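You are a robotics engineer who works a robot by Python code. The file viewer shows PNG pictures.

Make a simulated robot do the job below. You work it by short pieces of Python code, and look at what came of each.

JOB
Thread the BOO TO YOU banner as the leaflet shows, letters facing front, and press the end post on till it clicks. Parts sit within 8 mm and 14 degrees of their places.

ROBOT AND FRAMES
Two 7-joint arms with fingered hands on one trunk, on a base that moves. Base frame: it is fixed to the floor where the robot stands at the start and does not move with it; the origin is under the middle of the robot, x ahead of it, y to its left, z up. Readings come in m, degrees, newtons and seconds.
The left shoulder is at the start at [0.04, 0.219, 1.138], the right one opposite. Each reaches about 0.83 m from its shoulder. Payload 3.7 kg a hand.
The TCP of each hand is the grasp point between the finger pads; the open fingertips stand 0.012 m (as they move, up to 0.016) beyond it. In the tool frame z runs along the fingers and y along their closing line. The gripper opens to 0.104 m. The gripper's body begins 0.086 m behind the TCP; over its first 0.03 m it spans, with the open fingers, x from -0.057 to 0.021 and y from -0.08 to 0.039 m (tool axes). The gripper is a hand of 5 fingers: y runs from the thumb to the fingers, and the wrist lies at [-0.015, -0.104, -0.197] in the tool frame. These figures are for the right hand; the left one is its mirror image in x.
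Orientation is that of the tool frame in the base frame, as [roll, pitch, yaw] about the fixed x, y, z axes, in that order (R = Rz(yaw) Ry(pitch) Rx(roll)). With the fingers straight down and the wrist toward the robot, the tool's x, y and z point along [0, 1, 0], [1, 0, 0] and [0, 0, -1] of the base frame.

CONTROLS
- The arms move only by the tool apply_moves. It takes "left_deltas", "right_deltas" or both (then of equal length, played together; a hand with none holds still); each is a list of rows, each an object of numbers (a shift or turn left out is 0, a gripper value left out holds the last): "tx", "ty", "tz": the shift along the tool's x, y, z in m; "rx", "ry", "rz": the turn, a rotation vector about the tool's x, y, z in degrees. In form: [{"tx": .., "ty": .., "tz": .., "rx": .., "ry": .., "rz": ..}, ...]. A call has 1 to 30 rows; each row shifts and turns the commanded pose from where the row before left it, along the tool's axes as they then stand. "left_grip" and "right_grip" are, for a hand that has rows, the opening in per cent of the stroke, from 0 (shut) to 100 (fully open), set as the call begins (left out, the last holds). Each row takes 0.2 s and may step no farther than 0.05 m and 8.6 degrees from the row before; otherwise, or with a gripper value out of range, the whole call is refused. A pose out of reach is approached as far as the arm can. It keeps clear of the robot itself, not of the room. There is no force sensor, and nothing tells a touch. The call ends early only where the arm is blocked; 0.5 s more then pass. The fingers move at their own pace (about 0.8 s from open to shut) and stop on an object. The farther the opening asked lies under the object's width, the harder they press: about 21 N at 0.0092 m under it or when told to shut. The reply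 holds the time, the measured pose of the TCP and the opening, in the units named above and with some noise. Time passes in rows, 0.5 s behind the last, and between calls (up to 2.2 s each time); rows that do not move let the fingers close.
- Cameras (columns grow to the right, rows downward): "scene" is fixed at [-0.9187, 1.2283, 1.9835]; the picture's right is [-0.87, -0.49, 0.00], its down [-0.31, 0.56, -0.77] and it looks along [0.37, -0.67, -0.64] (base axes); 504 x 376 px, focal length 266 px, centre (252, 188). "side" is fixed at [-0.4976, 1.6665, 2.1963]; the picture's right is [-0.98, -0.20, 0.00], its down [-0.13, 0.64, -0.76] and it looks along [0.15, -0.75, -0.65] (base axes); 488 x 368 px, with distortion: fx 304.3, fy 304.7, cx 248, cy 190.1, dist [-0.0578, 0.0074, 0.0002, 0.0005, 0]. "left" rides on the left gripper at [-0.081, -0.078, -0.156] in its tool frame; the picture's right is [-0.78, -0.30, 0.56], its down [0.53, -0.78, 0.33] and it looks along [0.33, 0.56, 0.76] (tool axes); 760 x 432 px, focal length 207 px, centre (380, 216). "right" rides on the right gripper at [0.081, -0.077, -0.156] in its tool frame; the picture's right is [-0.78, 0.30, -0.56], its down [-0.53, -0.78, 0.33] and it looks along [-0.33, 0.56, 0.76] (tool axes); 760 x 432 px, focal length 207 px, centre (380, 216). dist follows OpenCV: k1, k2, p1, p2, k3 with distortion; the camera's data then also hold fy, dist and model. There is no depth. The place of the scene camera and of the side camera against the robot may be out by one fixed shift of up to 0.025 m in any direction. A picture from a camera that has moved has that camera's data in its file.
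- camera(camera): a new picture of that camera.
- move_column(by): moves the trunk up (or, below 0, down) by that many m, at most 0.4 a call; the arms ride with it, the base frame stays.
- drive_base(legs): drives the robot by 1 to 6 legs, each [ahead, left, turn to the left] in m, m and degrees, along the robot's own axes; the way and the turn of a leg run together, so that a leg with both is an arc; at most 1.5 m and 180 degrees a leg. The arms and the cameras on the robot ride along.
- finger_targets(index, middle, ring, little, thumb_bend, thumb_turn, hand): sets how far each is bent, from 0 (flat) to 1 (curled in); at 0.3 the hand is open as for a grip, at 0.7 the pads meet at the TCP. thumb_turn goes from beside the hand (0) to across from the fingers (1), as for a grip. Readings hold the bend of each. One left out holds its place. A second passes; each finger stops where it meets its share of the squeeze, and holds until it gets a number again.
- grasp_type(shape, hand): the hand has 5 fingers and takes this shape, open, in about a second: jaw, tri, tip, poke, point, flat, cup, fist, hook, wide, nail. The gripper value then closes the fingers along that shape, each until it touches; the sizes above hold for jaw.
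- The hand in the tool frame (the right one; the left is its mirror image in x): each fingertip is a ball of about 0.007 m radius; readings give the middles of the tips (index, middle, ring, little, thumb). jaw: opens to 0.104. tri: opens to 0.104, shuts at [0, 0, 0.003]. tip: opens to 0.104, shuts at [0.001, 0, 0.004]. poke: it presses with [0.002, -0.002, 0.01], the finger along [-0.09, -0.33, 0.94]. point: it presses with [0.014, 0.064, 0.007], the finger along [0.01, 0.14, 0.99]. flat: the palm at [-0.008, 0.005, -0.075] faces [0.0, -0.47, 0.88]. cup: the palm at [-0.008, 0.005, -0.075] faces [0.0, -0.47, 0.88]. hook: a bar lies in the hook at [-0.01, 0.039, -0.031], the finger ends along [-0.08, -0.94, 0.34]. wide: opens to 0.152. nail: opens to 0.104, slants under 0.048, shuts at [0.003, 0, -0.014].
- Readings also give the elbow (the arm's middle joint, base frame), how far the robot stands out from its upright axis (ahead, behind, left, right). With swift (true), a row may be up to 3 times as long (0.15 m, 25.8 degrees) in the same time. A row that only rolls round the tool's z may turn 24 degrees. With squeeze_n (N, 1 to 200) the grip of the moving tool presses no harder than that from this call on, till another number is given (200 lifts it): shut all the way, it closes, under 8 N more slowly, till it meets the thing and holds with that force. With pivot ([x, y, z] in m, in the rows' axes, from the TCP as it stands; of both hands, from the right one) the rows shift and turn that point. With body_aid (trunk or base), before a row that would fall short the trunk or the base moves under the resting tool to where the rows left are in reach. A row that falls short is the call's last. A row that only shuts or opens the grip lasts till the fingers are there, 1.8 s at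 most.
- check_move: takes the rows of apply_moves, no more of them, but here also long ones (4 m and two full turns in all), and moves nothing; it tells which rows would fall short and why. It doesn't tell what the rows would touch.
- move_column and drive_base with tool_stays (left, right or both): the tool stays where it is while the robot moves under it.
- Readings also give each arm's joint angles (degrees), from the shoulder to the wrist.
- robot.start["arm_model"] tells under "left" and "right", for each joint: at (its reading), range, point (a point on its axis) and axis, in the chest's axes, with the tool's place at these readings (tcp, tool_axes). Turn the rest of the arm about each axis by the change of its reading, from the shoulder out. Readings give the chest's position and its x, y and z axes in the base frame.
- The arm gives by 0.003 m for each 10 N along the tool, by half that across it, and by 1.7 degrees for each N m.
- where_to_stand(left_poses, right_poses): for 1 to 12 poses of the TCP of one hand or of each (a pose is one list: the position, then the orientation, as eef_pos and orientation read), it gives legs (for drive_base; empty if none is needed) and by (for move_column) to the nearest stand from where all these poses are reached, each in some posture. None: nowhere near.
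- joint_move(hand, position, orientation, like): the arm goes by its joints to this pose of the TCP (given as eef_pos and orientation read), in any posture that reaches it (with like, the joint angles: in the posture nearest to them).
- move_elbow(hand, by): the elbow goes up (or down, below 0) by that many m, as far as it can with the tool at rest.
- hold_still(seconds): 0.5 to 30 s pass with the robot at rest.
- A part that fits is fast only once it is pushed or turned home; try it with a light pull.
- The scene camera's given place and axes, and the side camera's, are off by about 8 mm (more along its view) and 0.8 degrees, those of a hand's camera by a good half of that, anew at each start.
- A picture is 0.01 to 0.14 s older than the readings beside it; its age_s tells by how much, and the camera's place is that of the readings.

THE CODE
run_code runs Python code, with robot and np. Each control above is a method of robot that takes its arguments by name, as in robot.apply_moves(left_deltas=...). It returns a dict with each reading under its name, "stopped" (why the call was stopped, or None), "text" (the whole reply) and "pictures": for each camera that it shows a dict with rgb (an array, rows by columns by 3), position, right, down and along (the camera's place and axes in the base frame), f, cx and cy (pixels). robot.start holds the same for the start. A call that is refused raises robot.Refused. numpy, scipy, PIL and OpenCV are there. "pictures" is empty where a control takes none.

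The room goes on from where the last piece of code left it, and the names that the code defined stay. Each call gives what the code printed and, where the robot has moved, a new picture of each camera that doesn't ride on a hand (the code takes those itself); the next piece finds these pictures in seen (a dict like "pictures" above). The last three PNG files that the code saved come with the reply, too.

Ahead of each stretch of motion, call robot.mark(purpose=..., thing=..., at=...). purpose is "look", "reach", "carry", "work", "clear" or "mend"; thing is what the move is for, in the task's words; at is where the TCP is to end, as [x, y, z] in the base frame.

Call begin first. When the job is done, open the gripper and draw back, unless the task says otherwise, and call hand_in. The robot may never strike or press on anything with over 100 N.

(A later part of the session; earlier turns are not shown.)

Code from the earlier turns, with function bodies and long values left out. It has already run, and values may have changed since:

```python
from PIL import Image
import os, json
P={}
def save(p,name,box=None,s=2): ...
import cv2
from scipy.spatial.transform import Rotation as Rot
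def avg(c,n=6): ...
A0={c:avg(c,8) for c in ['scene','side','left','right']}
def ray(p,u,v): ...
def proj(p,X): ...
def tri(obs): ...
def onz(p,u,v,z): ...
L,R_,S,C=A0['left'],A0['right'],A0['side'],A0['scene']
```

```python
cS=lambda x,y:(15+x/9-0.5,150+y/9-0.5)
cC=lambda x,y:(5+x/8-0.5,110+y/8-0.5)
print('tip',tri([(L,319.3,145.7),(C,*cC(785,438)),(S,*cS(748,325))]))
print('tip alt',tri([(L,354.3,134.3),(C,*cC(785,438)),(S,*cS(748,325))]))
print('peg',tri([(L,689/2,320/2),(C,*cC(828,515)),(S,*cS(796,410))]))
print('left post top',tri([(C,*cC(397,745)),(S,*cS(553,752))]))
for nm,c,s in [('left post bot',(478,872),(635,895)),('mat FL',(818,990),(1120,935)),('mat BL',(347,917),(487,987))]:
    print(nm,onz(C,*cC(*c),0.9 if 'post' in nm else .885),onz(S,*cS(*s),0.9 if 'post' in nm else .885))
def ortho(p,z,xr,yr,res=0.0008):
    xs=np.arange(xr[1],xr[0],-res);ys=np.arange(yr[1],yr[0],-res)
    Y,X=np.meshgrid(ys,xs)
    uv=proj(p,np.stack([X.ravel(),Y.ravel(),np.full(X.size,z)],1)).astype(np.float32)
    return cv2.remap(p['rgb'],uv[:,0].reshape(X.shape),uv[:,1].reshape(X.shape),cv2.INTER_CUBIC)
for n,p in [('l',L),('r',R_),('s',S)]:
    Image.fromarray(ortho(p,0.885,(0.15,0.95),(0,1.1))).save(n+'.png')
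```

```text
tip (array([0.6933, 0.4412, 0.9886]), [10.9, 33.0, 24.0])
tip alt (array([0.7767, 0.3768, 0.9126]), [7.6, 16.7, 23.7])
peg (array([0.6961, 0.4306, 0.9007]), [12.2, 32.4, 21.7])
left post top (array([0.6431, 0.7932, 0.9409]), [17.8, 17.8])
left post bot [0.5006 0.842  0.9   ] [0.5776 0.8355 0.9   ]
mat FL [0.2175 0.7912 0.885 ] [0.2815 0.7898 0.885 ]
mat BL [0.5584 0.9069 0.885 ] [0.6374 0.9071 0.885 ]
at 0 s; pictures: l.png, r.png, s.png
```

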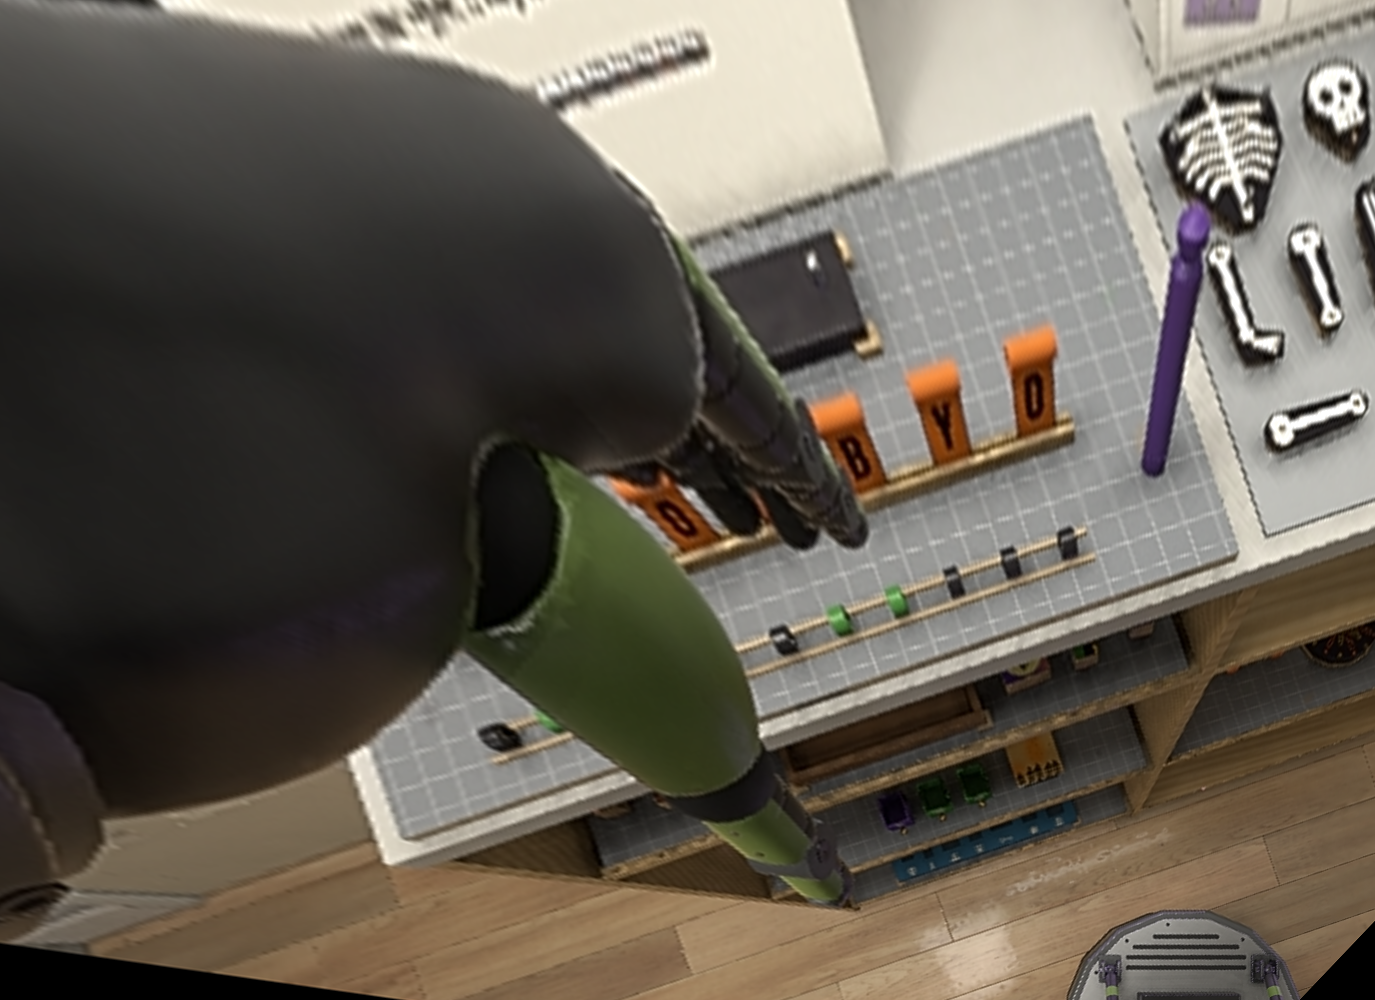

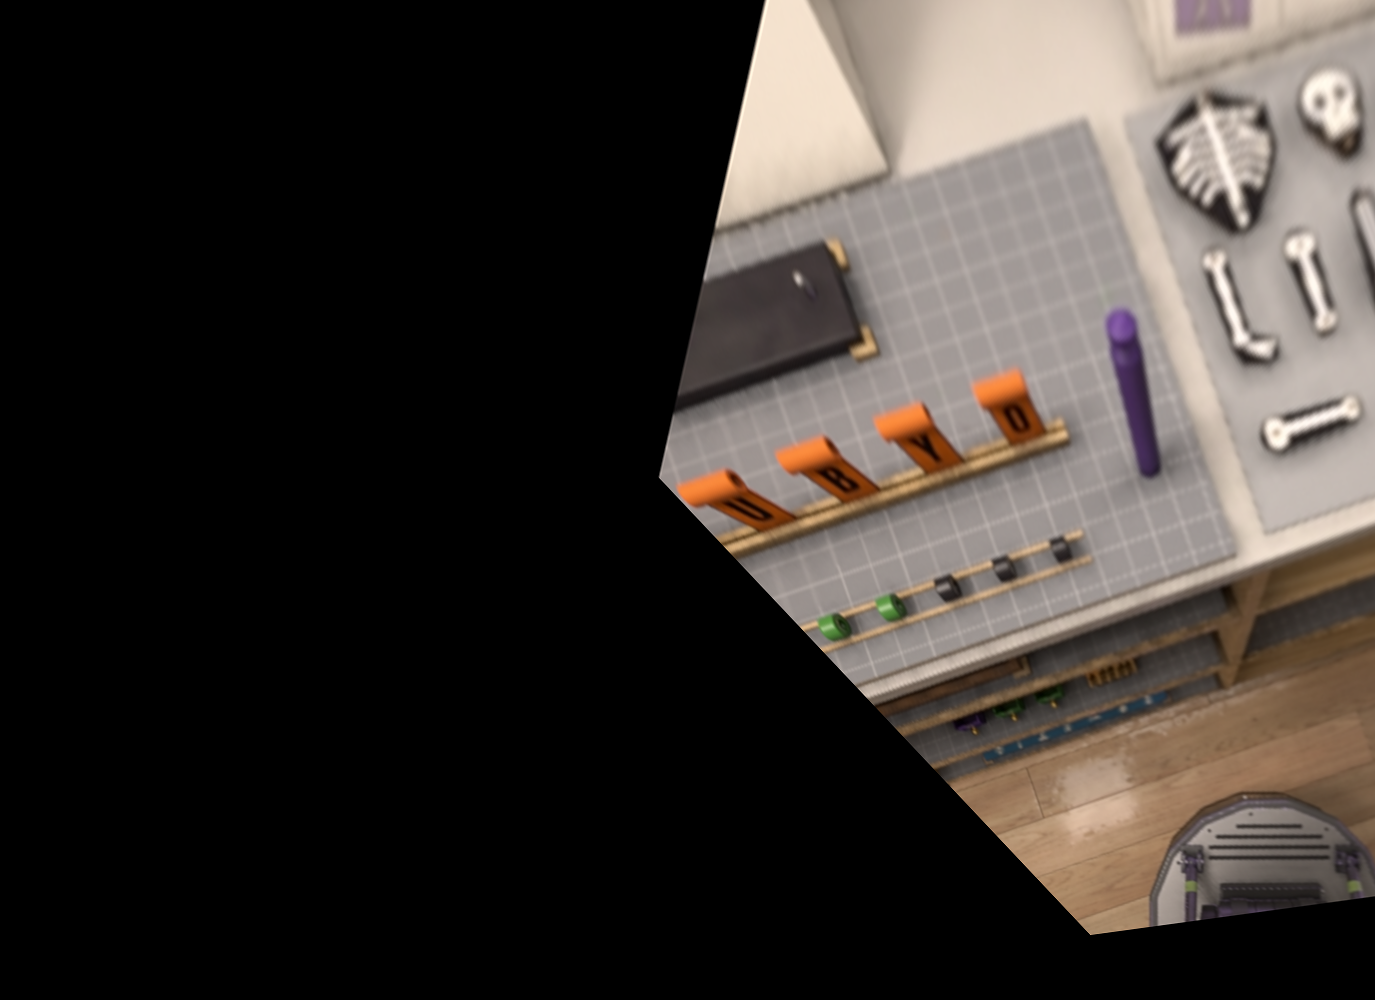

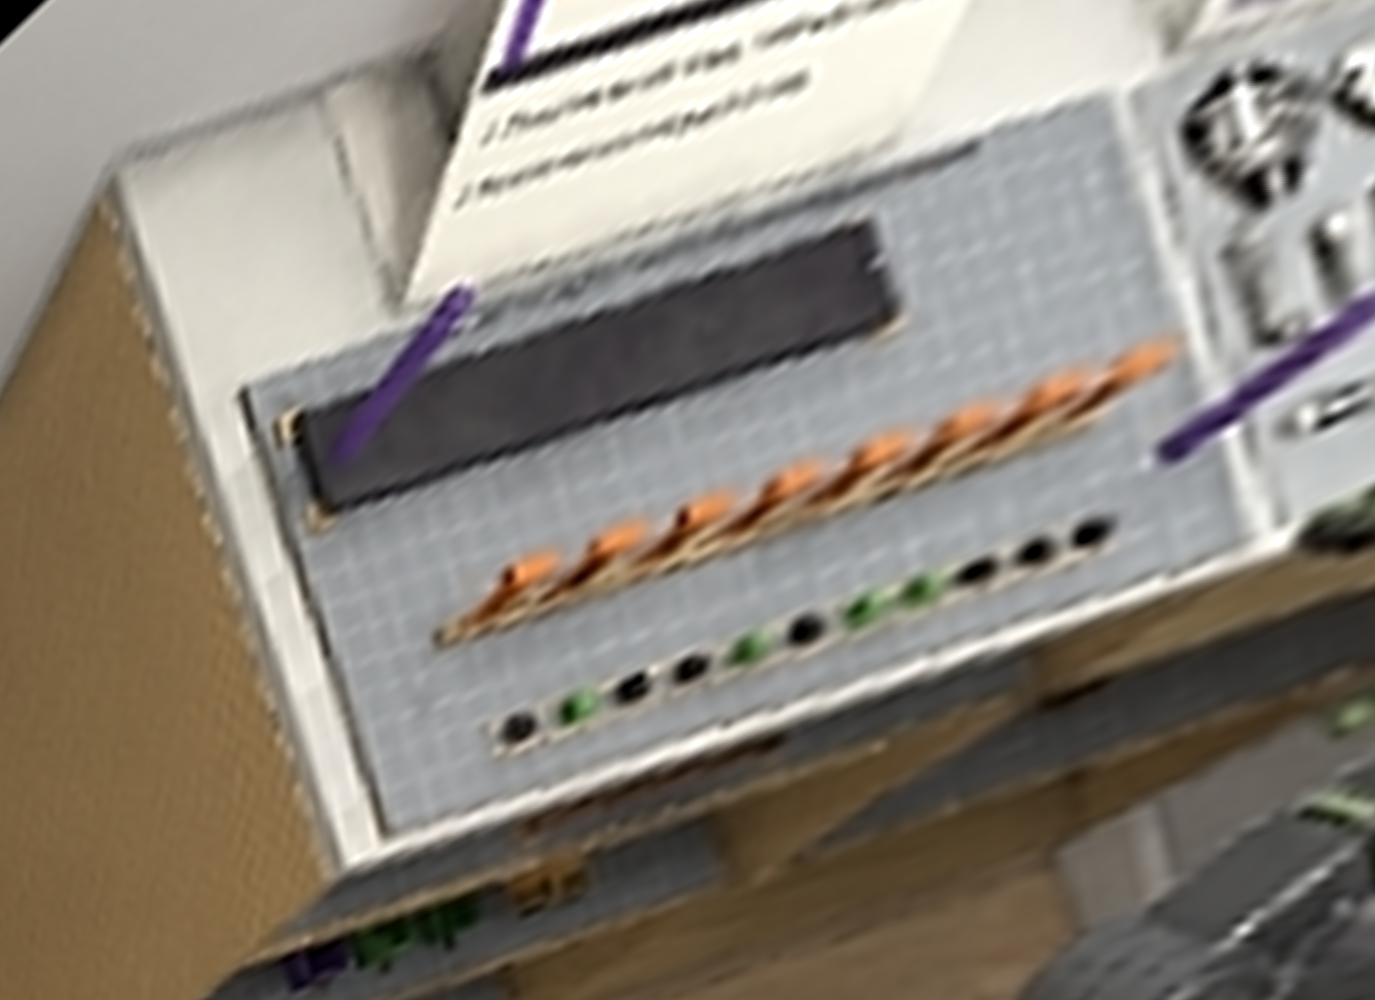

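```python
from scipy.optimize import least_squares, minimize
print('base front',[onz(R_,465/2,672/2,z) for z in (0.1,0.2,0.3)])
print('red btn / base',[onz(L,1093/2,625/2,z) for z in (0.1,0.2,0.3)])
print('cabinet bottom',onz(R_,520/2,548/2,0),onz(L,1040/2,466/2,0),onz(L,838/2,668/2,0))
AM=robot.start['arm_model']
def fk(h,q,full=False):
    m=AM[h];Rm=np.eye(3);t=np.zeros(3);pts=[]
    for i in range(7):
        p=np.array(m['point'][i]);ax=np.array(m['axis'][i]);ax=ax/np.linalg.norm(ax)
        pts.append(Rm@p+t)
        Ri=Rot.from_rotvec(ax*np.radians(q[i]-m['at'][i])).as_matrix()
        t=t+Rm@(p-Ri@p);Rm=Rm@Ri
    X=Rm@np.array(m['tcp'])+t;Rt=Rm@np.array(m['tool_axes']).T
    return (X,Rt,pts) if full else (X,Rt)
def ik(h,X,Rt,q0,w=0.02):
    rg=np.array(AM[h]['range']);mid=rg.mean(1);hw=(rg[:,1]-rg[:,0])/2
    def f(q):
        x,r=fk(h,q)
        return np.r_[(x-X)*1000,np.degrees(Rot.from_matrix(r@Rt.T).as_rotvec())*3,w*20*((q-mid)/hw)**3]
    s=least_squares(f,np.clip(q0,rg[:,0]+1,rg[:,1]-1),bounds=(rg[:,0],rg[:,1]),max_nfev=60)
    return s.x,np.linalg.norm(s.fun[:3]),np.linalg.norm(s.fun[3:6])/3,np.min(np.minimum(s.x-rg[:,0],rg[:,1]-s.x))
RD=np.array([[0,1,0],[1,0,0],[0,0,-1.]]).T
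for ra,rb,zc in [(0.15,0.08,1.137),(0.18,0.08,1.137),(0.18,0.08,1.2)]:
    print(ra,rb,zc)
    for nm,X in [('bead r',(0.557,0.069,0.897)),('bead m',(0.557,0.3,0.897)),('bead l',(0.557,0.534,0.897)),('flag r',(0.638,0.064,0.96)),('flag l',(0.638,0.53,0.96)),('tip',(0.80,0.17,1.0)),('tip2',(0.80,0.25,1.0)),('end',(0.80,0.55,1.0)),('post',(0.604,-0.018,1.01))]:
        q,e,er,mg=ik('left',np.array(X)-[ra,rb,zc],RD,AM['left']['at'])
        print('  ',nm,q.round(0),round(e,1),round(er,1),round(mg),(fk('left',q,True)[2][3]+[ra,rb,zc]).round(2))
```

```text
base front [array([0.2561, 0.0513, 0.1   ]), array([0.2637, 0.0581, 0.2   ]), array([0.2714, 0.0649, 0.3   ])]
red btn / base [array([0.1663, 0.2021, 0.1   ]), array([0.1693, 0.2055, 0.2   ]), array([0.1724, 0.2089, 0.3   ])]
cabinet bottom [0.5274 0.0927 0.    ] [0.5205 0.077  0.    ] [0.2736 0.8238 0.    ]
0.15 0.08 1.137
   bead r [  96.   16. -105.  120.   53.  -86.  109.] 0.0 0.0 24 [0.5  0.36 1.17]
   bead m [ 56.  64. -63. 136.  44. -82.  67.] 0.0 0.0 8 [0.32 0.58 1.06]
   bead l [ 35. 100. -50. 114.  75. -39.  27.] 0.0 0.0 30 [0.18 0.61 1.18]
   flag r [ 104.   16. -102.  104.   63.  -79.   93.] 0.0 0.0 36 [0.49 0.37 1.21]
   flag l [ 59.  81. -52. 100.  76. -63.  18.] 0.0 0.0 44 [0.25 0.61 1.12]
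   tip [ 80.  17. -60.  70.  45. -85.  43.] 0.0 0.0 30 [0.49 0.37 1.1 ]
   tip2 [ 77.  26. -55.  74.  47. -84.  36.] 0.0 0.0 31 [0.48 0.42 1.08]
   end [ 81.  47. -52.  47.  67. -71.  -6.] 0.0 0.0 44 [0.42 0.52 1.12]
   post [109.   2. -97.  96.  71. -85.  96.] 0.0 0.0 25 [0.49 0.29 1.24]
0.18 0.08 1.137
   bead r [  98.   14. -106.  125.   54.  -89.  115.] 0.0 0.0 19 [0.53 0.36 1.18]
   bead m [ 62.  69. -71. 142.  43. -81.  73.] 0.0 0.0 2 [0.34 0.59 1.08]
   bead l [ 42. 105. -60. 119.  75. -35.  27.] 0.0 0.0 25 [0.18 0.61 1.19]
   flag r [ 104.   16. -101.  110.   63.  -82.   98.] 0.0 0.0 33 [0.52 0.37 1.21]
   flag l [ 48.  88. -43. 106.  78. -60.  20.] 0.0 0.0 38 [0.25 0.61 1.13]
   tip [ 85.  23. -71.  80.  53. -83.  53.] 0.0 0.0 32 [0.52 0.41 1.12]
   tip2 [ 72.  28. -49.  84.  44. -90.  38.] 0.0 0.0 25 [0.5  0.43 1.06]
   end [ 75.  53. -48.  59.  66. -74.  -1.] 0.0 0.0 41 [0.42 0.54 1.1 ]
   post [112.   2. -97. 102.  73. -86. 102.] 0.0 0.0 25 [0.52 0.29 1.25]
0.18 0.08 1.2
   bead r [  83.   15. -106.  122.   40.  -92.  112.] 0.0 0.0 22 [0.53 0.36 1.16]
   bead m [ 46.  66. -68. 138.  30. -77.  73.] 0.0 0.0 6 [0.33 0.58 1.11]
   bead l [ 29. 101. -59. 116.  60. -26.  39.] 0.0 0.0 28 [0.21 0.61 1.24]
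   flag r [  92.   16. -101.  110.   51.  -84.   99.] 0.0 0.0 31 [0.53 0.37 1.21]
   flag l [ 33.  87. -39. 105.  72. -50.  23.] 0.0 0.0 39 [0.25 0.61 1.18]
   tip [ 79.  24. -73.  81.  48. -78.  55.] 0.0 0.0 37 [0.51 0.41 1.15]
   tip2 [ 78.  35. -72.  85.  52. -74.  49.] 0.0 0.0 41 [0.48 0.46 1.15]
   end [ 69.  54. -51.  61.  69. -65.  -0.] 0.0 0.0 50 [0.41 0.55 1.14]
   post [ 104.    1. -101.  103.   65.  -85.  106.] 0.0 0.0 24 [0.53 0.28 1.27]
at 0 s; pictures: none, as the robot has not moved
```

```python
def camR(h):
    if h=='right':
        c=np.array([0.081,-0.077,-0.156]);M=np.array([[-0.78,0.30,-0.56],[-0.53,-0.78,0.33],[-0.33,0.56,0.76]])
    else:
        c=np.array([-0.081,-0.078,-0.156]);M=np.array([[-0.78,-0.30,0.56],[0.53,-0.78,0.33],[0.33,0.56,0.76]])
    return c,M
cr,Mr=camR('right')
def obsR(phi,roll,pitch=0):
    # table frame a,b,up ; tool x down, z = a turned by phi toward b; then rolled about b
    z=np.array([np.cos(np.radians(phi)),np.sin(np.radians(phi)),0]);x=np.array([0,0,-1.]);y=np.cross(z,x)
    Rt=np.stack([x,y,z],1)
    return Rot.from_euler('y',-roll,degrees=True).as_matrix()@Rot.from_euler('x',pitch,degrees=True).as_matrix()@Rt
rng=np.random.default_rng(0)
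for ra,rb,zc in [(0.17,0.08,1.137)]:
  for phi,roll,pit in [(22,0,0),(30,0,0),(25,20,0),(25,40,0),(30,0,20),(30,0,35),(30,20,30),(35,-20,35)]:
    Rt=obsR(phi,roll,pit);cam=np.array([0.80,-0.02,1.0]);X=cam-Rt@cr
    d=Mr@(Rt.T@np.array([0,1,0.]));uv=(380+207*d[0]/d[2],216+207*d[1]/d[2])
    best=None
    for k in range(4):
        q0=np.array(AM['right']['at']) if k==0 else rng.uniform(*np.array(AM['right']['range']).T)
        q,e,er,mg=ik('right',X-[ra,rb,zc],Rt,q0)
        if k==0 or (best[1]>1 and e<1): best=(q,e,er,mg)
    q,e,er,mg=best;pts=fk('right',q,True)[2]
    print(phi,roll,pit,'uv',np.round(uv),'tcp',X.round(3),'knuck',(X+Rt@[0,0.04,-0.06]).round(3),'wrist',(pts[5]+[ra,rb,zc]).round(3),'elb',(pts[3]+[ra,rb,zc]).round(2),q.round(0),round(e,1),round(mg))
```

```text
22 0 0 uv [398.  62.] tcp [0.916 0.11  1.081] knuck [0.845 0.124 1.081] wrist [ 0.772 -0.061  1.096] elb [ 0.52 -0.2   1.16] [  97.   13. -117.   50.   49.   30.  -31.] 0.0 30
30 0 0 uv [375.  94.] tcp [0.897 0.125 1.081] knuck [0.825 0.129 1.081] wrist [ 0.778 -0.064  1.096] elb [ 0.51 -0.18  1.05] [ 72.  10. -51.  47. -51.  41.  17.] 0.0 33
25 20 0 uv [389.  74.] tcp [0.875 0.116 1.113] knuck [0.808 0.127 1.089] wrist [ 0.741 -0.041  1.196] elb [ 0.5  -0.21  1.23] [ 110.   16. -118.   62. -164.  -20. -172.] 22.1 0
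25 40 0 uv [389.  74.] tcp [0.831 0.116 1.132] knuck [0.777 0.127 1.086] wrist [ 0.718 -0.062  1.057] elb [ 0.49 -0.24  1.02] [ 64.  21. -60.  70. -11.  28. -49.] 0.0 44
30 0 20 uv [295.  21.] tcp [0.897 0.088 1.126] knuck [0.825 0.093 1.127] wrist [ 0.778 -0.095  1.075] elb [ 0.49 -0.09  1.  ] [  61.  -10.   11.   48.   87.  -64. -161.] 0.0 11
30 0 35 uv [195. -72.] tcp [0.897 0.052 1.149] knuck [0.825 0.056 1.152] wrist [ 0.778 -0.112  1.053] elb [ 0.49 -0.05  1.02] [  65.  -19.   44.   47.   74.  -75. -164.] 0.0 4
30 20 30 uv [236. -35.] tcp [0.842 0.065 1.167] knuck [0.774 0.069 1.145] wrist [ 0.758 -0.107  1.05 ] elb [ 0.5  -0.24  1.05] [ 72.  22. -70.  56.  22.  53. -38.] 0.0 45
35 -20 35 uv [186. -40.] tcp [0.931 0.059 1.116] knuck [0.863 0.057 1.14 ] wrist [ 0.807 -0.118  1.059] elb [ 0.52 -0.18  1.08] [  79.   10.  -74.   26. -164.  -51. -172.] 2.5 0
at 0 s; pictures: none, as the robot has not moved
```

```python
SPH=np.array([[-0.01,0,-0.005,0.022],[-0.017,0.02,-0.035,0.04],[-0.017,0.01,-0.075,0.045],[0,-0.035,-0.07,0.03],[-0.015,-0.04,-0.12,0.045],[-0.015,-0.075,-0.16,0.05],[-0.015,-0.104,-0.197,0.06],[0.081,-0.077,-0.156,0.035]])
def sph(h,X,Rt):
    s=SPH.copy()
    if h=='left': s[:,0]*=-1
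    return s[:,:3]@Rt.T+X,s[:,3]
def sep(A,B):
    return (np.linalg.norm(A[0][:,None]-B[0][None],axis=2)-A[1][:,None]-B[1][None]).min()
lefts=[sph('left',np.array(x),RD) for x in [(0.80,0.16,1.0),(0.76,0.15,1.0),(0.70,0.12,1.0),(0.638,0.064,1.0),(0.638,0.064,0.96),(0.557,0.069,0.9),(0.557,0.069,1.0)]]
res=[]
for u in [70,120,170,230,300,380,450]:
  for v in [45,80,130,200]:
    if u>320 and v>130: continue
    d=Mr[2]+Mr[0]*(u-380)/207+Mr[1]*(v-216)/207;n=np.linalg.norm(d);d/=n
    R0=Rot.align_vectors([[0,1,0]],[d])[0].as_matrix()
    for roll in range(0,360,15):
        Rt=Rot.from_euler('y',roll,degrees=True).as_matrix()@R0
        for bc in np.arange(0.06,-0.12,-0.01):
            X=np.array([0.80,bc,1.0])-Rt@cr;s=sph('right',X,Rt)
            if min(sep(s,l) for l in lefts)<0.035: continue
            if (s[0][:,2]-s[1]).min()<0.93: break
            # leaflet plane
            if (((0.885+(s[0][:,2]-0.885)*0.45)-s[0][:,0])*0.91-s[1]).min()<0.03: break
            w=X+Rt@[-0.015,-0.104,-0.197]
            if np.linalg.norm(w-[0.21,-0.14,1.137])>0.59: break
            res.append(((0.195-bc)/207/n*1000,u,v,roll,bc,X,Rt,w));break
res.sort(key=lambda r:r[0])
for r in res[:40]:
    q,e,er,mg=ik('right',r[5]-[0.17,0.08,1.137],r[6],np.array([80,15,-70,60,0,30,0.]))
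    print(round(r[0],2),r[1:4],round(r[4],2),r[5].round(2),r[7].round(2),q.round(0),round(e,1),round(mg),(fk('right',q,True)[2][3]+[0.17,0.08,1.137]).round(2))
```

```text
0.72 (70, 45, 45) -0.1 [ 0.75 -0.02  1.17] [ 0.79 -0.2   1.04] [ 70.  21. -54.  38.   0. 101. -22.] 0.0 14 [ 0.5  -0.24  1.04]
0.72 (70, 45, 345) -0.1 [ 0.63 -0.02  1.04] [ 0.76 -0.2   1.01] [ 72.  30. -77.  51. -19. 110. -92.] 0.0 5 [ 0.48 -0.28  1.05]
0.74 (70, 80, 345) -0.1 [ 0.63 -0.01  1.02] [ 0.76 -0.2   1.02] [ 73.  31. -81.  53. -21. 106. -92.] 0.0 9 [ 0.48 -0.29  1.06]
0.74 (70, 45, 30) -0.11 [ 0.71 -0.03  1.15] [ 0.78 -0.21  1.04] [ 69.  25. -59.  43.  -1. 107. -37.] 0.0 8 [ 0.49 -0.26  1.04]
0.76 (120, 45, 60) -0.09 [ 0.8  -0.    1.17] [ 0.79 -0.19  1.05] [ 71.  19. -54.  38.   2.  88. -14.] 0.0 27 [ 0.5  -0.23  1.05]
0.77 (70, 80, 30) -0.11 [ 0.7  -0.02  1.14] [ 0.78 -0.21  1.04] [ 72.  25. -64.  42.  -2. 109. -38.] 0.0 6 [ 0.49 -0.26  1.05]
0.79 (120, 45, 345) -0.1 [ 0.63 -0.01  1.04] [ 0.75 -0.2   1.  ] [ 67.  30. -70.  53. -21. 106. -91.] 0.0 9 [ 0.47 -0.28  1.03]
0.79 (70, 130, 0) -0.11 [ 0.64 -0.02  1.05] [ 0.76 -0.2   1.04] [ 78.  32. -87.  53. -13. 107. -79.] 0.0 8 [ 0.48 -0.29  1.08]
0.8 (300, 45, 90) -0.03 [0.9  0.09 1.11] [ 0.79 -0.1   1.08] [ 75.  15. -64.  43. -10.  44.   2.] 0.0 38 [ 0.51 -0.2   1.07]
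0.81 (120, 45, 45) -0.11 [ 0.75 -0.02  1.16] [ 0.78 -0.21  1.04] [ 68.  24. -54.  43.  -0.  95. -26.] 0.0 20 [ 0.49 -0.25  1.04]
0.85 (120, 80, 0) -0.11 [ 0.65 -0.01  1.07] [ 0.75 -0.21  1.02] [ 73.  32. -80.  54. -10. 104. -79.] 0.0 11 [ 0.48 -0.29  1.06]
0.85 (120, 80, 45) -0.11 [ 0.74 -0.01  1.16] [ 0.78 -0.21  1.05] [ 71.  24. -58.  42.  -1.  99. -26.] 0.0 16 [ 0.49 -0.25  1.05]
0.85 (120, 80, 345) -0.11 [ 0.64 -0.01  1.03] [ 0.75 -0.21  1.01] [ 69.  32. -73.  55. -23. 104. -92.] 0.0 11 [ 0.47 -0.29  1.04]
0.89 (230, 45, 75) -0.08 [0.85 0.03 1.15] [ 0.78 -0.17  1.06] [ 71.  21. -58.  45.  -2.  63.  -9.] 0.0 43 [ 0.5  -0.24  1.05]
0.89 (170, 45, 60) -0.11 [ 0.8  -0.01  1.17] [ 0.78 -0.2   1.05] [ 69.  23. -54.  43.  -0.  82. -16.] 0.0 33 [ 0.49 -0.25  1.04]
0.91 (380, 45, 90) -0.05 [0.92 0.07 1.09] [ 0.77 -0.1   1.09] [ 75.  18. -65.  51. -28.  30.  10.] 0.0 41 [ 0.51 -0.22  1.07]
0.91 (450, 45, 75) -0.06 [0.91 0.06 1.1 ] [ 0.74 -0.08  1.09] [ 72.  23. -66.  65. -35.  13.  -3.] 0.0 46 [ 0.5  -0.25  1.05]
0.94 (170, 80, 60) -0.11 [ 0.79 -0.    1.16] [ 0.79 -0.2   1.06] [ 71.  23. -57.  41.  -1.  87. -15.] 0.0 28 [ 0.5  -0.25  1.05]
1.01 (300, 45, 75) -0.09 [0.87 0.03 1.14] [ 0.77 -0.16  1.07] [ 70.  24. -56.  54. -11.  50. -10.] 0.0 47 [ 0.49 -0.26  1.04]
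1.01 (300, 80, 90) -0.07 [0.88 0.06 1.11] [ 0.79 -0.14  1.08] [ 75.  17. -62.  41. -14.  55.   5.] 0.0 39 [ 0.51 -0.22  1.07]
1.02 (380, 45, 75) -0.08 [0.89 0.04 1.12] [ 0.75 -0.13  1.08] [ 69.  25. -59.  62. -22.  30. -10.] 0.0 48 [ 0.49 -0.26  1.04]
1.05 (230, 80, 75) -0.11 [0.84 0.01 1.15] [ 0.79 -0.19  1.07] [ 73.  22. -58.  41.  -4.  73.  -6.] 0.0 39 [ 0.5  -0.24  1.06]
1.06 (450, 45, 60) -0.1 [0.88 0.02 1.13] [ 0.72 -0.12  1.07] [ 63.  27. -54.  73. -21.  17. -33.] 0.0 50 [ 0.47 -0.27  1.01]
1.06 (450, 80, 75) -0.08 [0.91 0.05 1.09] [ 0.74 -0.1   1.09] [ 73.  25. -68.  65. -40.  17.   1.] 0.0 48 [ 0.5  -0.26  1.06]
1.06 (380, 80, 90) -0.07 [0.9  0.07 1.08] [ 0.78 -0.11  1.1 ] [ 76.  20. -66.  50. -29.  37.  10.] 0.0 43 [ 0.51 -0.23  1.07]
1.14 (450, 80, 60) -0.1 [0.88 0.03 1.11] [ 0.72 -0.12  1.07] [ 65.  28. -58.  73. -28.  17. -28.] 0.0 51 [ 0.47 -0.27  1.02]
1.17 (300, 80, 75) -0.11 [0.85 0.02 1.13] [ 0.77 -0.18  1.08] [ 71.  25. -58.  52. -13.  57.  -8.] 0.0 48 [ 0.49 -0.26  1.05]
1.19 (380, 80, 75) -0.1 [0.88 0.04 1.11] [ 0.75 -0.14  1.09] [ 72.  27. -64.  61. -20.  35. -11.] 0.0 50 [ 0.49 -0.27  1.06]
1.25 (450, 130, 75) -0.1 [0.89 0.05 1.07] [ 0.74 -0.11  1.09] [ 75.  26. -72.  66. -47.  23.   4.] 0.0 49 [ 0.49 -0.27  1.07]
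1.29 (450, 130, 45) -0.11 [0.85 0.04 1.11] [ 0.7  -0.12  1.05] [ 60.  29. -56.  77. -27.  19. -50.] 0.0 52 [ 0.46 -0.28  1.01]
1.29 (450, 130, 60) -0.11 [0.87 0.04 1.09] [ 0.72 -0.12  1.07] [ 68.  29. -63.  73. -42.  19. -19.] 0.0 52 [ 0.48 -0.28  1.04]
1.31 (380, 130, 90) -0.1 [0.88 0.06 1.07] [ 0.78 -0.14  1.1 ] [ 79.  22. -72.  49. -27.  48.   6.] 0.0 45 [ 0.51 -0.24  1.09]
at 0 s; pictures: none, as the robot has not moved
```

```python
TH=np.radians(18.9)
def Rz(t): return np.array([[np.cos(t),-np.sin(t),0],[np.sin(t),np.cos(t),0],[0,0,1.]])
TW=Rz(TH)   # table->base
robot.mark(purpose='reach',thing='first black bead of the banner',at=list(map(float,TW@[0.45,0.40,1.105])))
r=robot.drive_base(legs=[[0.1563,0.1067,18.8]])
print(r['text'])
A1={c:avg(c,8) for c in ['left','right']}
r=robot.grasp_type(shape='tip',hand='left')
print(r['text'])
A2={c:avg(c,8) for c in ['left','right']}
save(A2['left'],'l.png');save(A2['right'],'r.png')
```

```text
time_s: 2.1
left_eef_pos: [0.3002, 0.5232, 1.1057]
left_orientation: [-179.9, 0.3, 108.6]
left_width: 0.1037
left_shape: jaw
left_bend: [0.3, 0.3, 0.3, 0.3, 0.3, 0.97]
left_fingertips: [[-0.0057, 0.0593, 0.0021], [0.0105, 0.059, 0.004], [0.0282, 0.06, 0.0002], [0.0431, 0.0577, -0.0193], [0.0, -0.0589, 0.0019]]
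left_joint angles: [68.0, 100.9, -22.2, 140.8, 103.1, -88.5, 45.9]
left_elbow: [-0.0331, 0.6341, 1.175]
right_eef_pos: [0.5231, 0.3095, 1.1164]
right_orientation: [-179.9, 0.1, 108.4]
right_width: 0.1036
right_shape: jaw
right_bend: [0.3, 0.3, 0.3, 0.3, 0.3, 0.97]
right_fingertips: [[0.0056, 0.0582, 0.0026], [-0.0105, 0.0587, 0.0039], [-0.0283, 0.0594, 0.0004], [-0.0429, 0.0572, -0.0195], [-0.0004, -0.0592, 0.0017]]
right_joint angles: [116.2, 10.7, -83.5, 102.2, -99.4, 96.5, -89.7]
right_elbow: [0.5243, -0.0145, 1.2792]
trunk travel left (down, up): [-0.375, 0.096]
robot x, y, heading: [0.1366, 0.1296, 18.7]
stands out: [0.5, 0.36, 0.608, 0.308]
chest position: [0.1374, 0.1315, 1.1376]
chest axes: [[0.9489, 0.3155, -0.0009], [-0.3155, 0.9489, -0.0022], [0.0002, 0.0024, 1.0]]
time_s: 3.0
left_eef_pos: [0.2998, 0.5228, 1.1059]
left_orientation: [-179.9, 0.3, 108.6]
left_width: 0.0978
left_shape: tip
left_bend: [0.31, 0.92, 0.93, 0.93, 0.33, 0.97]
left_fingertips: [[0.0002, 0.0579, 0.0023], [0.0092, -0.0036, -0.0461], [0.0251, -0.0066, -0.053], [0.036, -0.0089, -0.0553], [0.0, -0.0589, 0.0019]]
left_joint angles: [68.1, 101.0, -22.2, 140.8, 103.2, -88.5, 45.8]
left_elbow: [-0.0331, 0.6341, 1.175]
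right_eef_pos: [0.5227, 0.3092, 1.1166]
right_orientation: [-179.9, 0.1, 108.4]
right_width: 0.1036
right_shape: jaw
right_bend: [0.3, 0.3, 0.3, 0.3, 0.3, 0.97]
right_fingertips: [[0.0056, 0.0582, 0.0026], [-0.0105, 0.0587, 0.0039], [-0.0283, 0.0594, 0.0004], [-0.0429, 0.0572, -0.0195], [-0.0004, -0.0592, 0.0017]]
right_joint angles: [116.3, 10.6, -83.5, 102.1, -99.4, 96.5, -89.7]
right_elbow: [0.523, -0.0148, 1.2794]
trunk travel left (down, up): [-0.375, 0.096]
robot x, y, heading: [0.1366, 0.1295, 18.7]
stands out: [0.499, 0.36, 0.607, 0.309]
chest position: [0.1375, 0.1305, 1.1387]
chest axes: [[0.9489, 0.3155, -0.0007], [-0.3155, 0.9489, -0.0019], [0.0, 0.002, 1.0]]
at 7 s; pictures: scene, side, l.png, r.png
```

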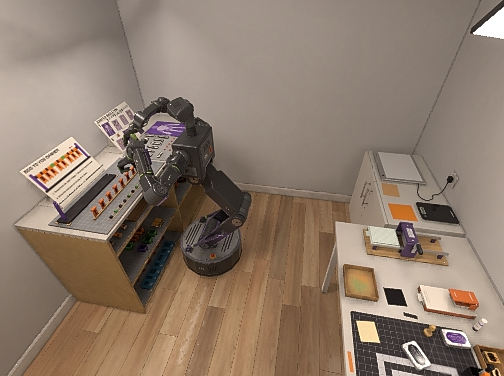

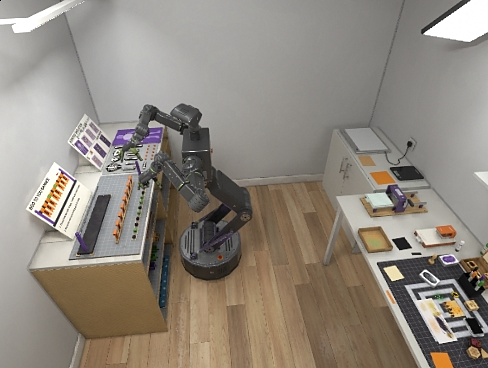

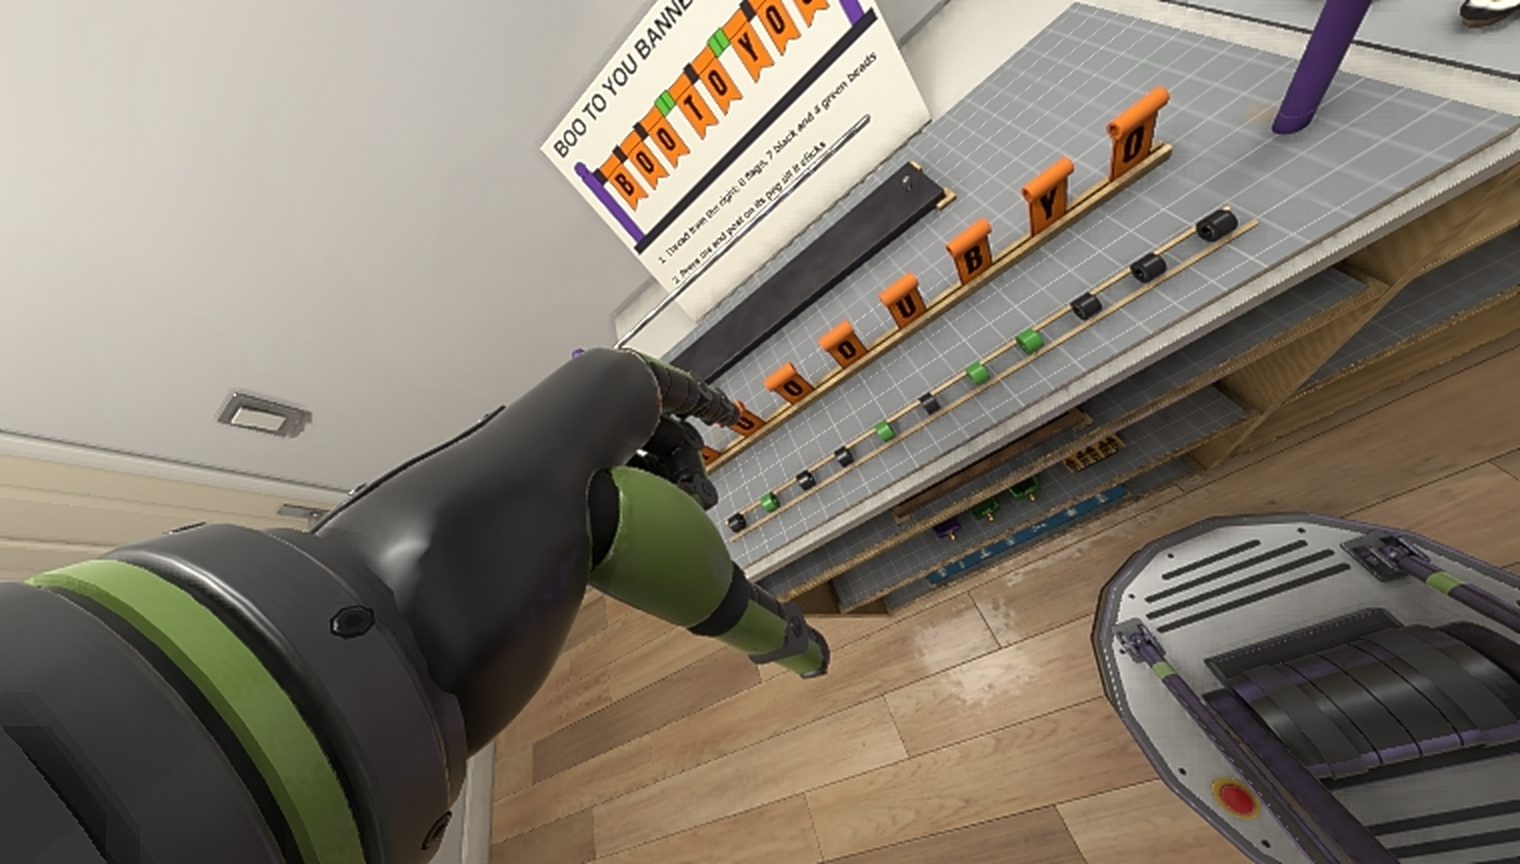

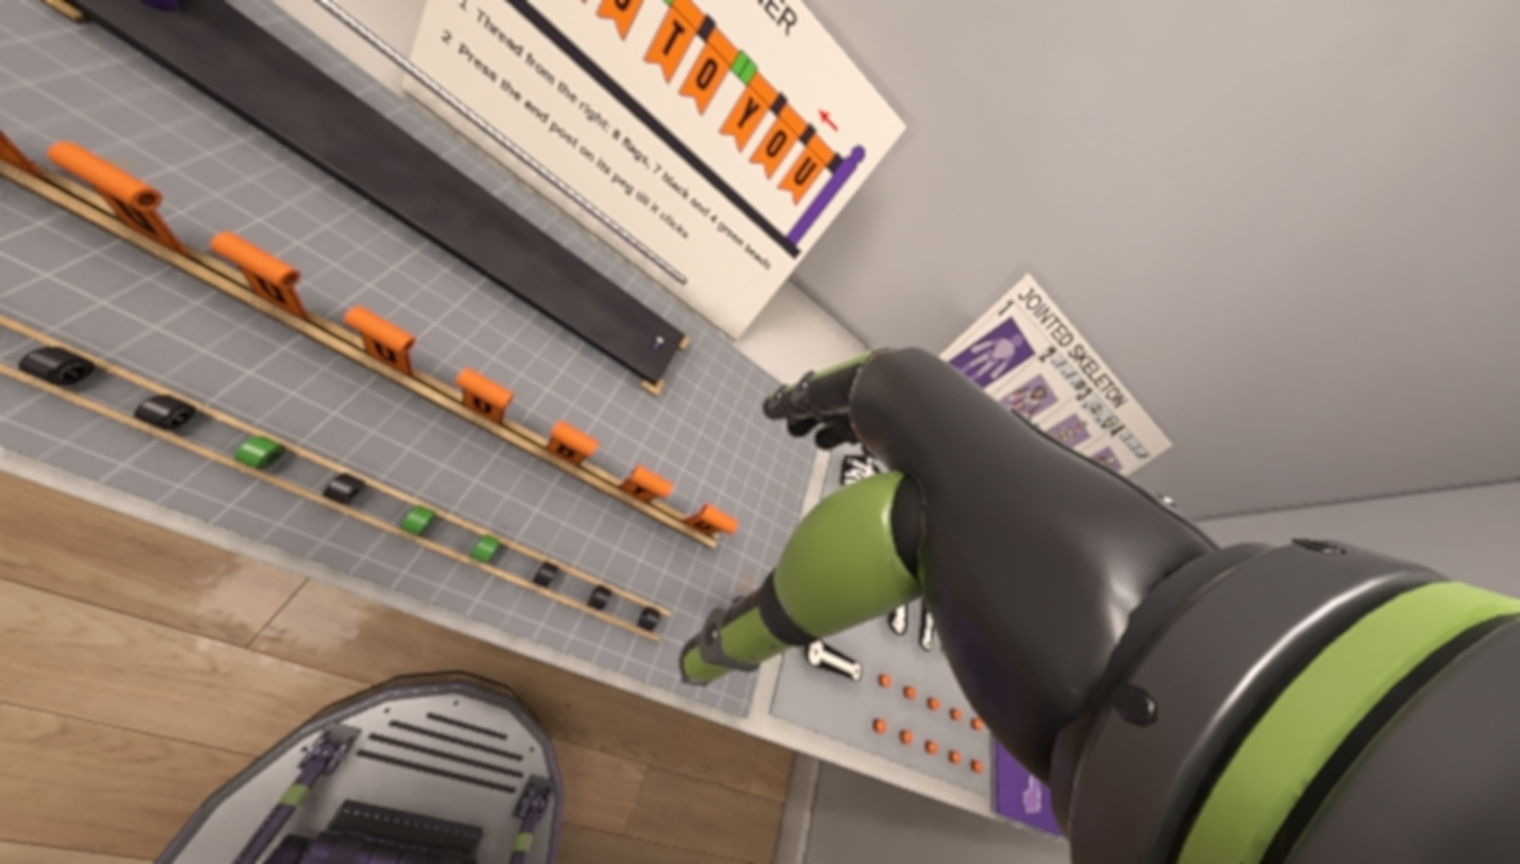

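```python
L2,R2=A2['left'],A2['right']
def zoom(p,name,box,s,marks=None,grid=10):
    im=cv2.resize(np.ascontiguousarray(p['rgb'][box[1]:box[3],box[0]:box[2]]),None,fx=s,fy=s,interpolation=cv2.INTER_CUBIC)
    if grid:
        for u in range(-(-box[0]//grid)*grid,box[2],grid):
            x=int((u-box[0]+0.5)*s);cv2.line(im,(x,0),(x,8),(255,255,0),1);cv2.putText(im,str(u),(x-12,20),0,0.38,(0,0,255),1)
        for v in range(-(-box[1]//grid)*grid,box[3],grid):
            y=int((v-box[1]+0.5)*s);cv2.line(im,(0,y),(8,y),(255,255,0),1);cv2.putText(im,str(v),(10,y+4),0,0.38,(0,0,255),1)
    if marks is not None:
        for u,v in marks:
            cv2.drawMarker(im,(int(round((u-box[0]+0.5)*s-0.5)),int(round((v-box[1]+0.5)*s-0.5))),(0,255,255),cv2.MARKER_CROSS,7,1)
    if name: Image.fromarray(im).save(name)
    return im
zoom(L2,'a.png',(260,0,480,180),6)
zoom(A1['left'],'b.png',(330,130,520,280),7)
zoom(L2,'c.png',(480,0,700,170),6)
ps=[robot.camera(camera='left') for i in range(12)]
print(np.std([p['pictures']['left']['position'] for p in ps],0),np.std([p['pictures']['left']['along'] for p in ps],0))
print(ps[0].keys()); print(np.std([p['left_eef_pos'] for p in ps],0) if 'left_eef_pos' in ps[0] else ps[0]['text'])
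```

```text
[0. 0. 0.] [0. 0. 0.]
dict_keys(['stopped', 'text', 'taken', 'pictures'])
taken
at 11 s; pictures: a.png, b.png, c.png
```

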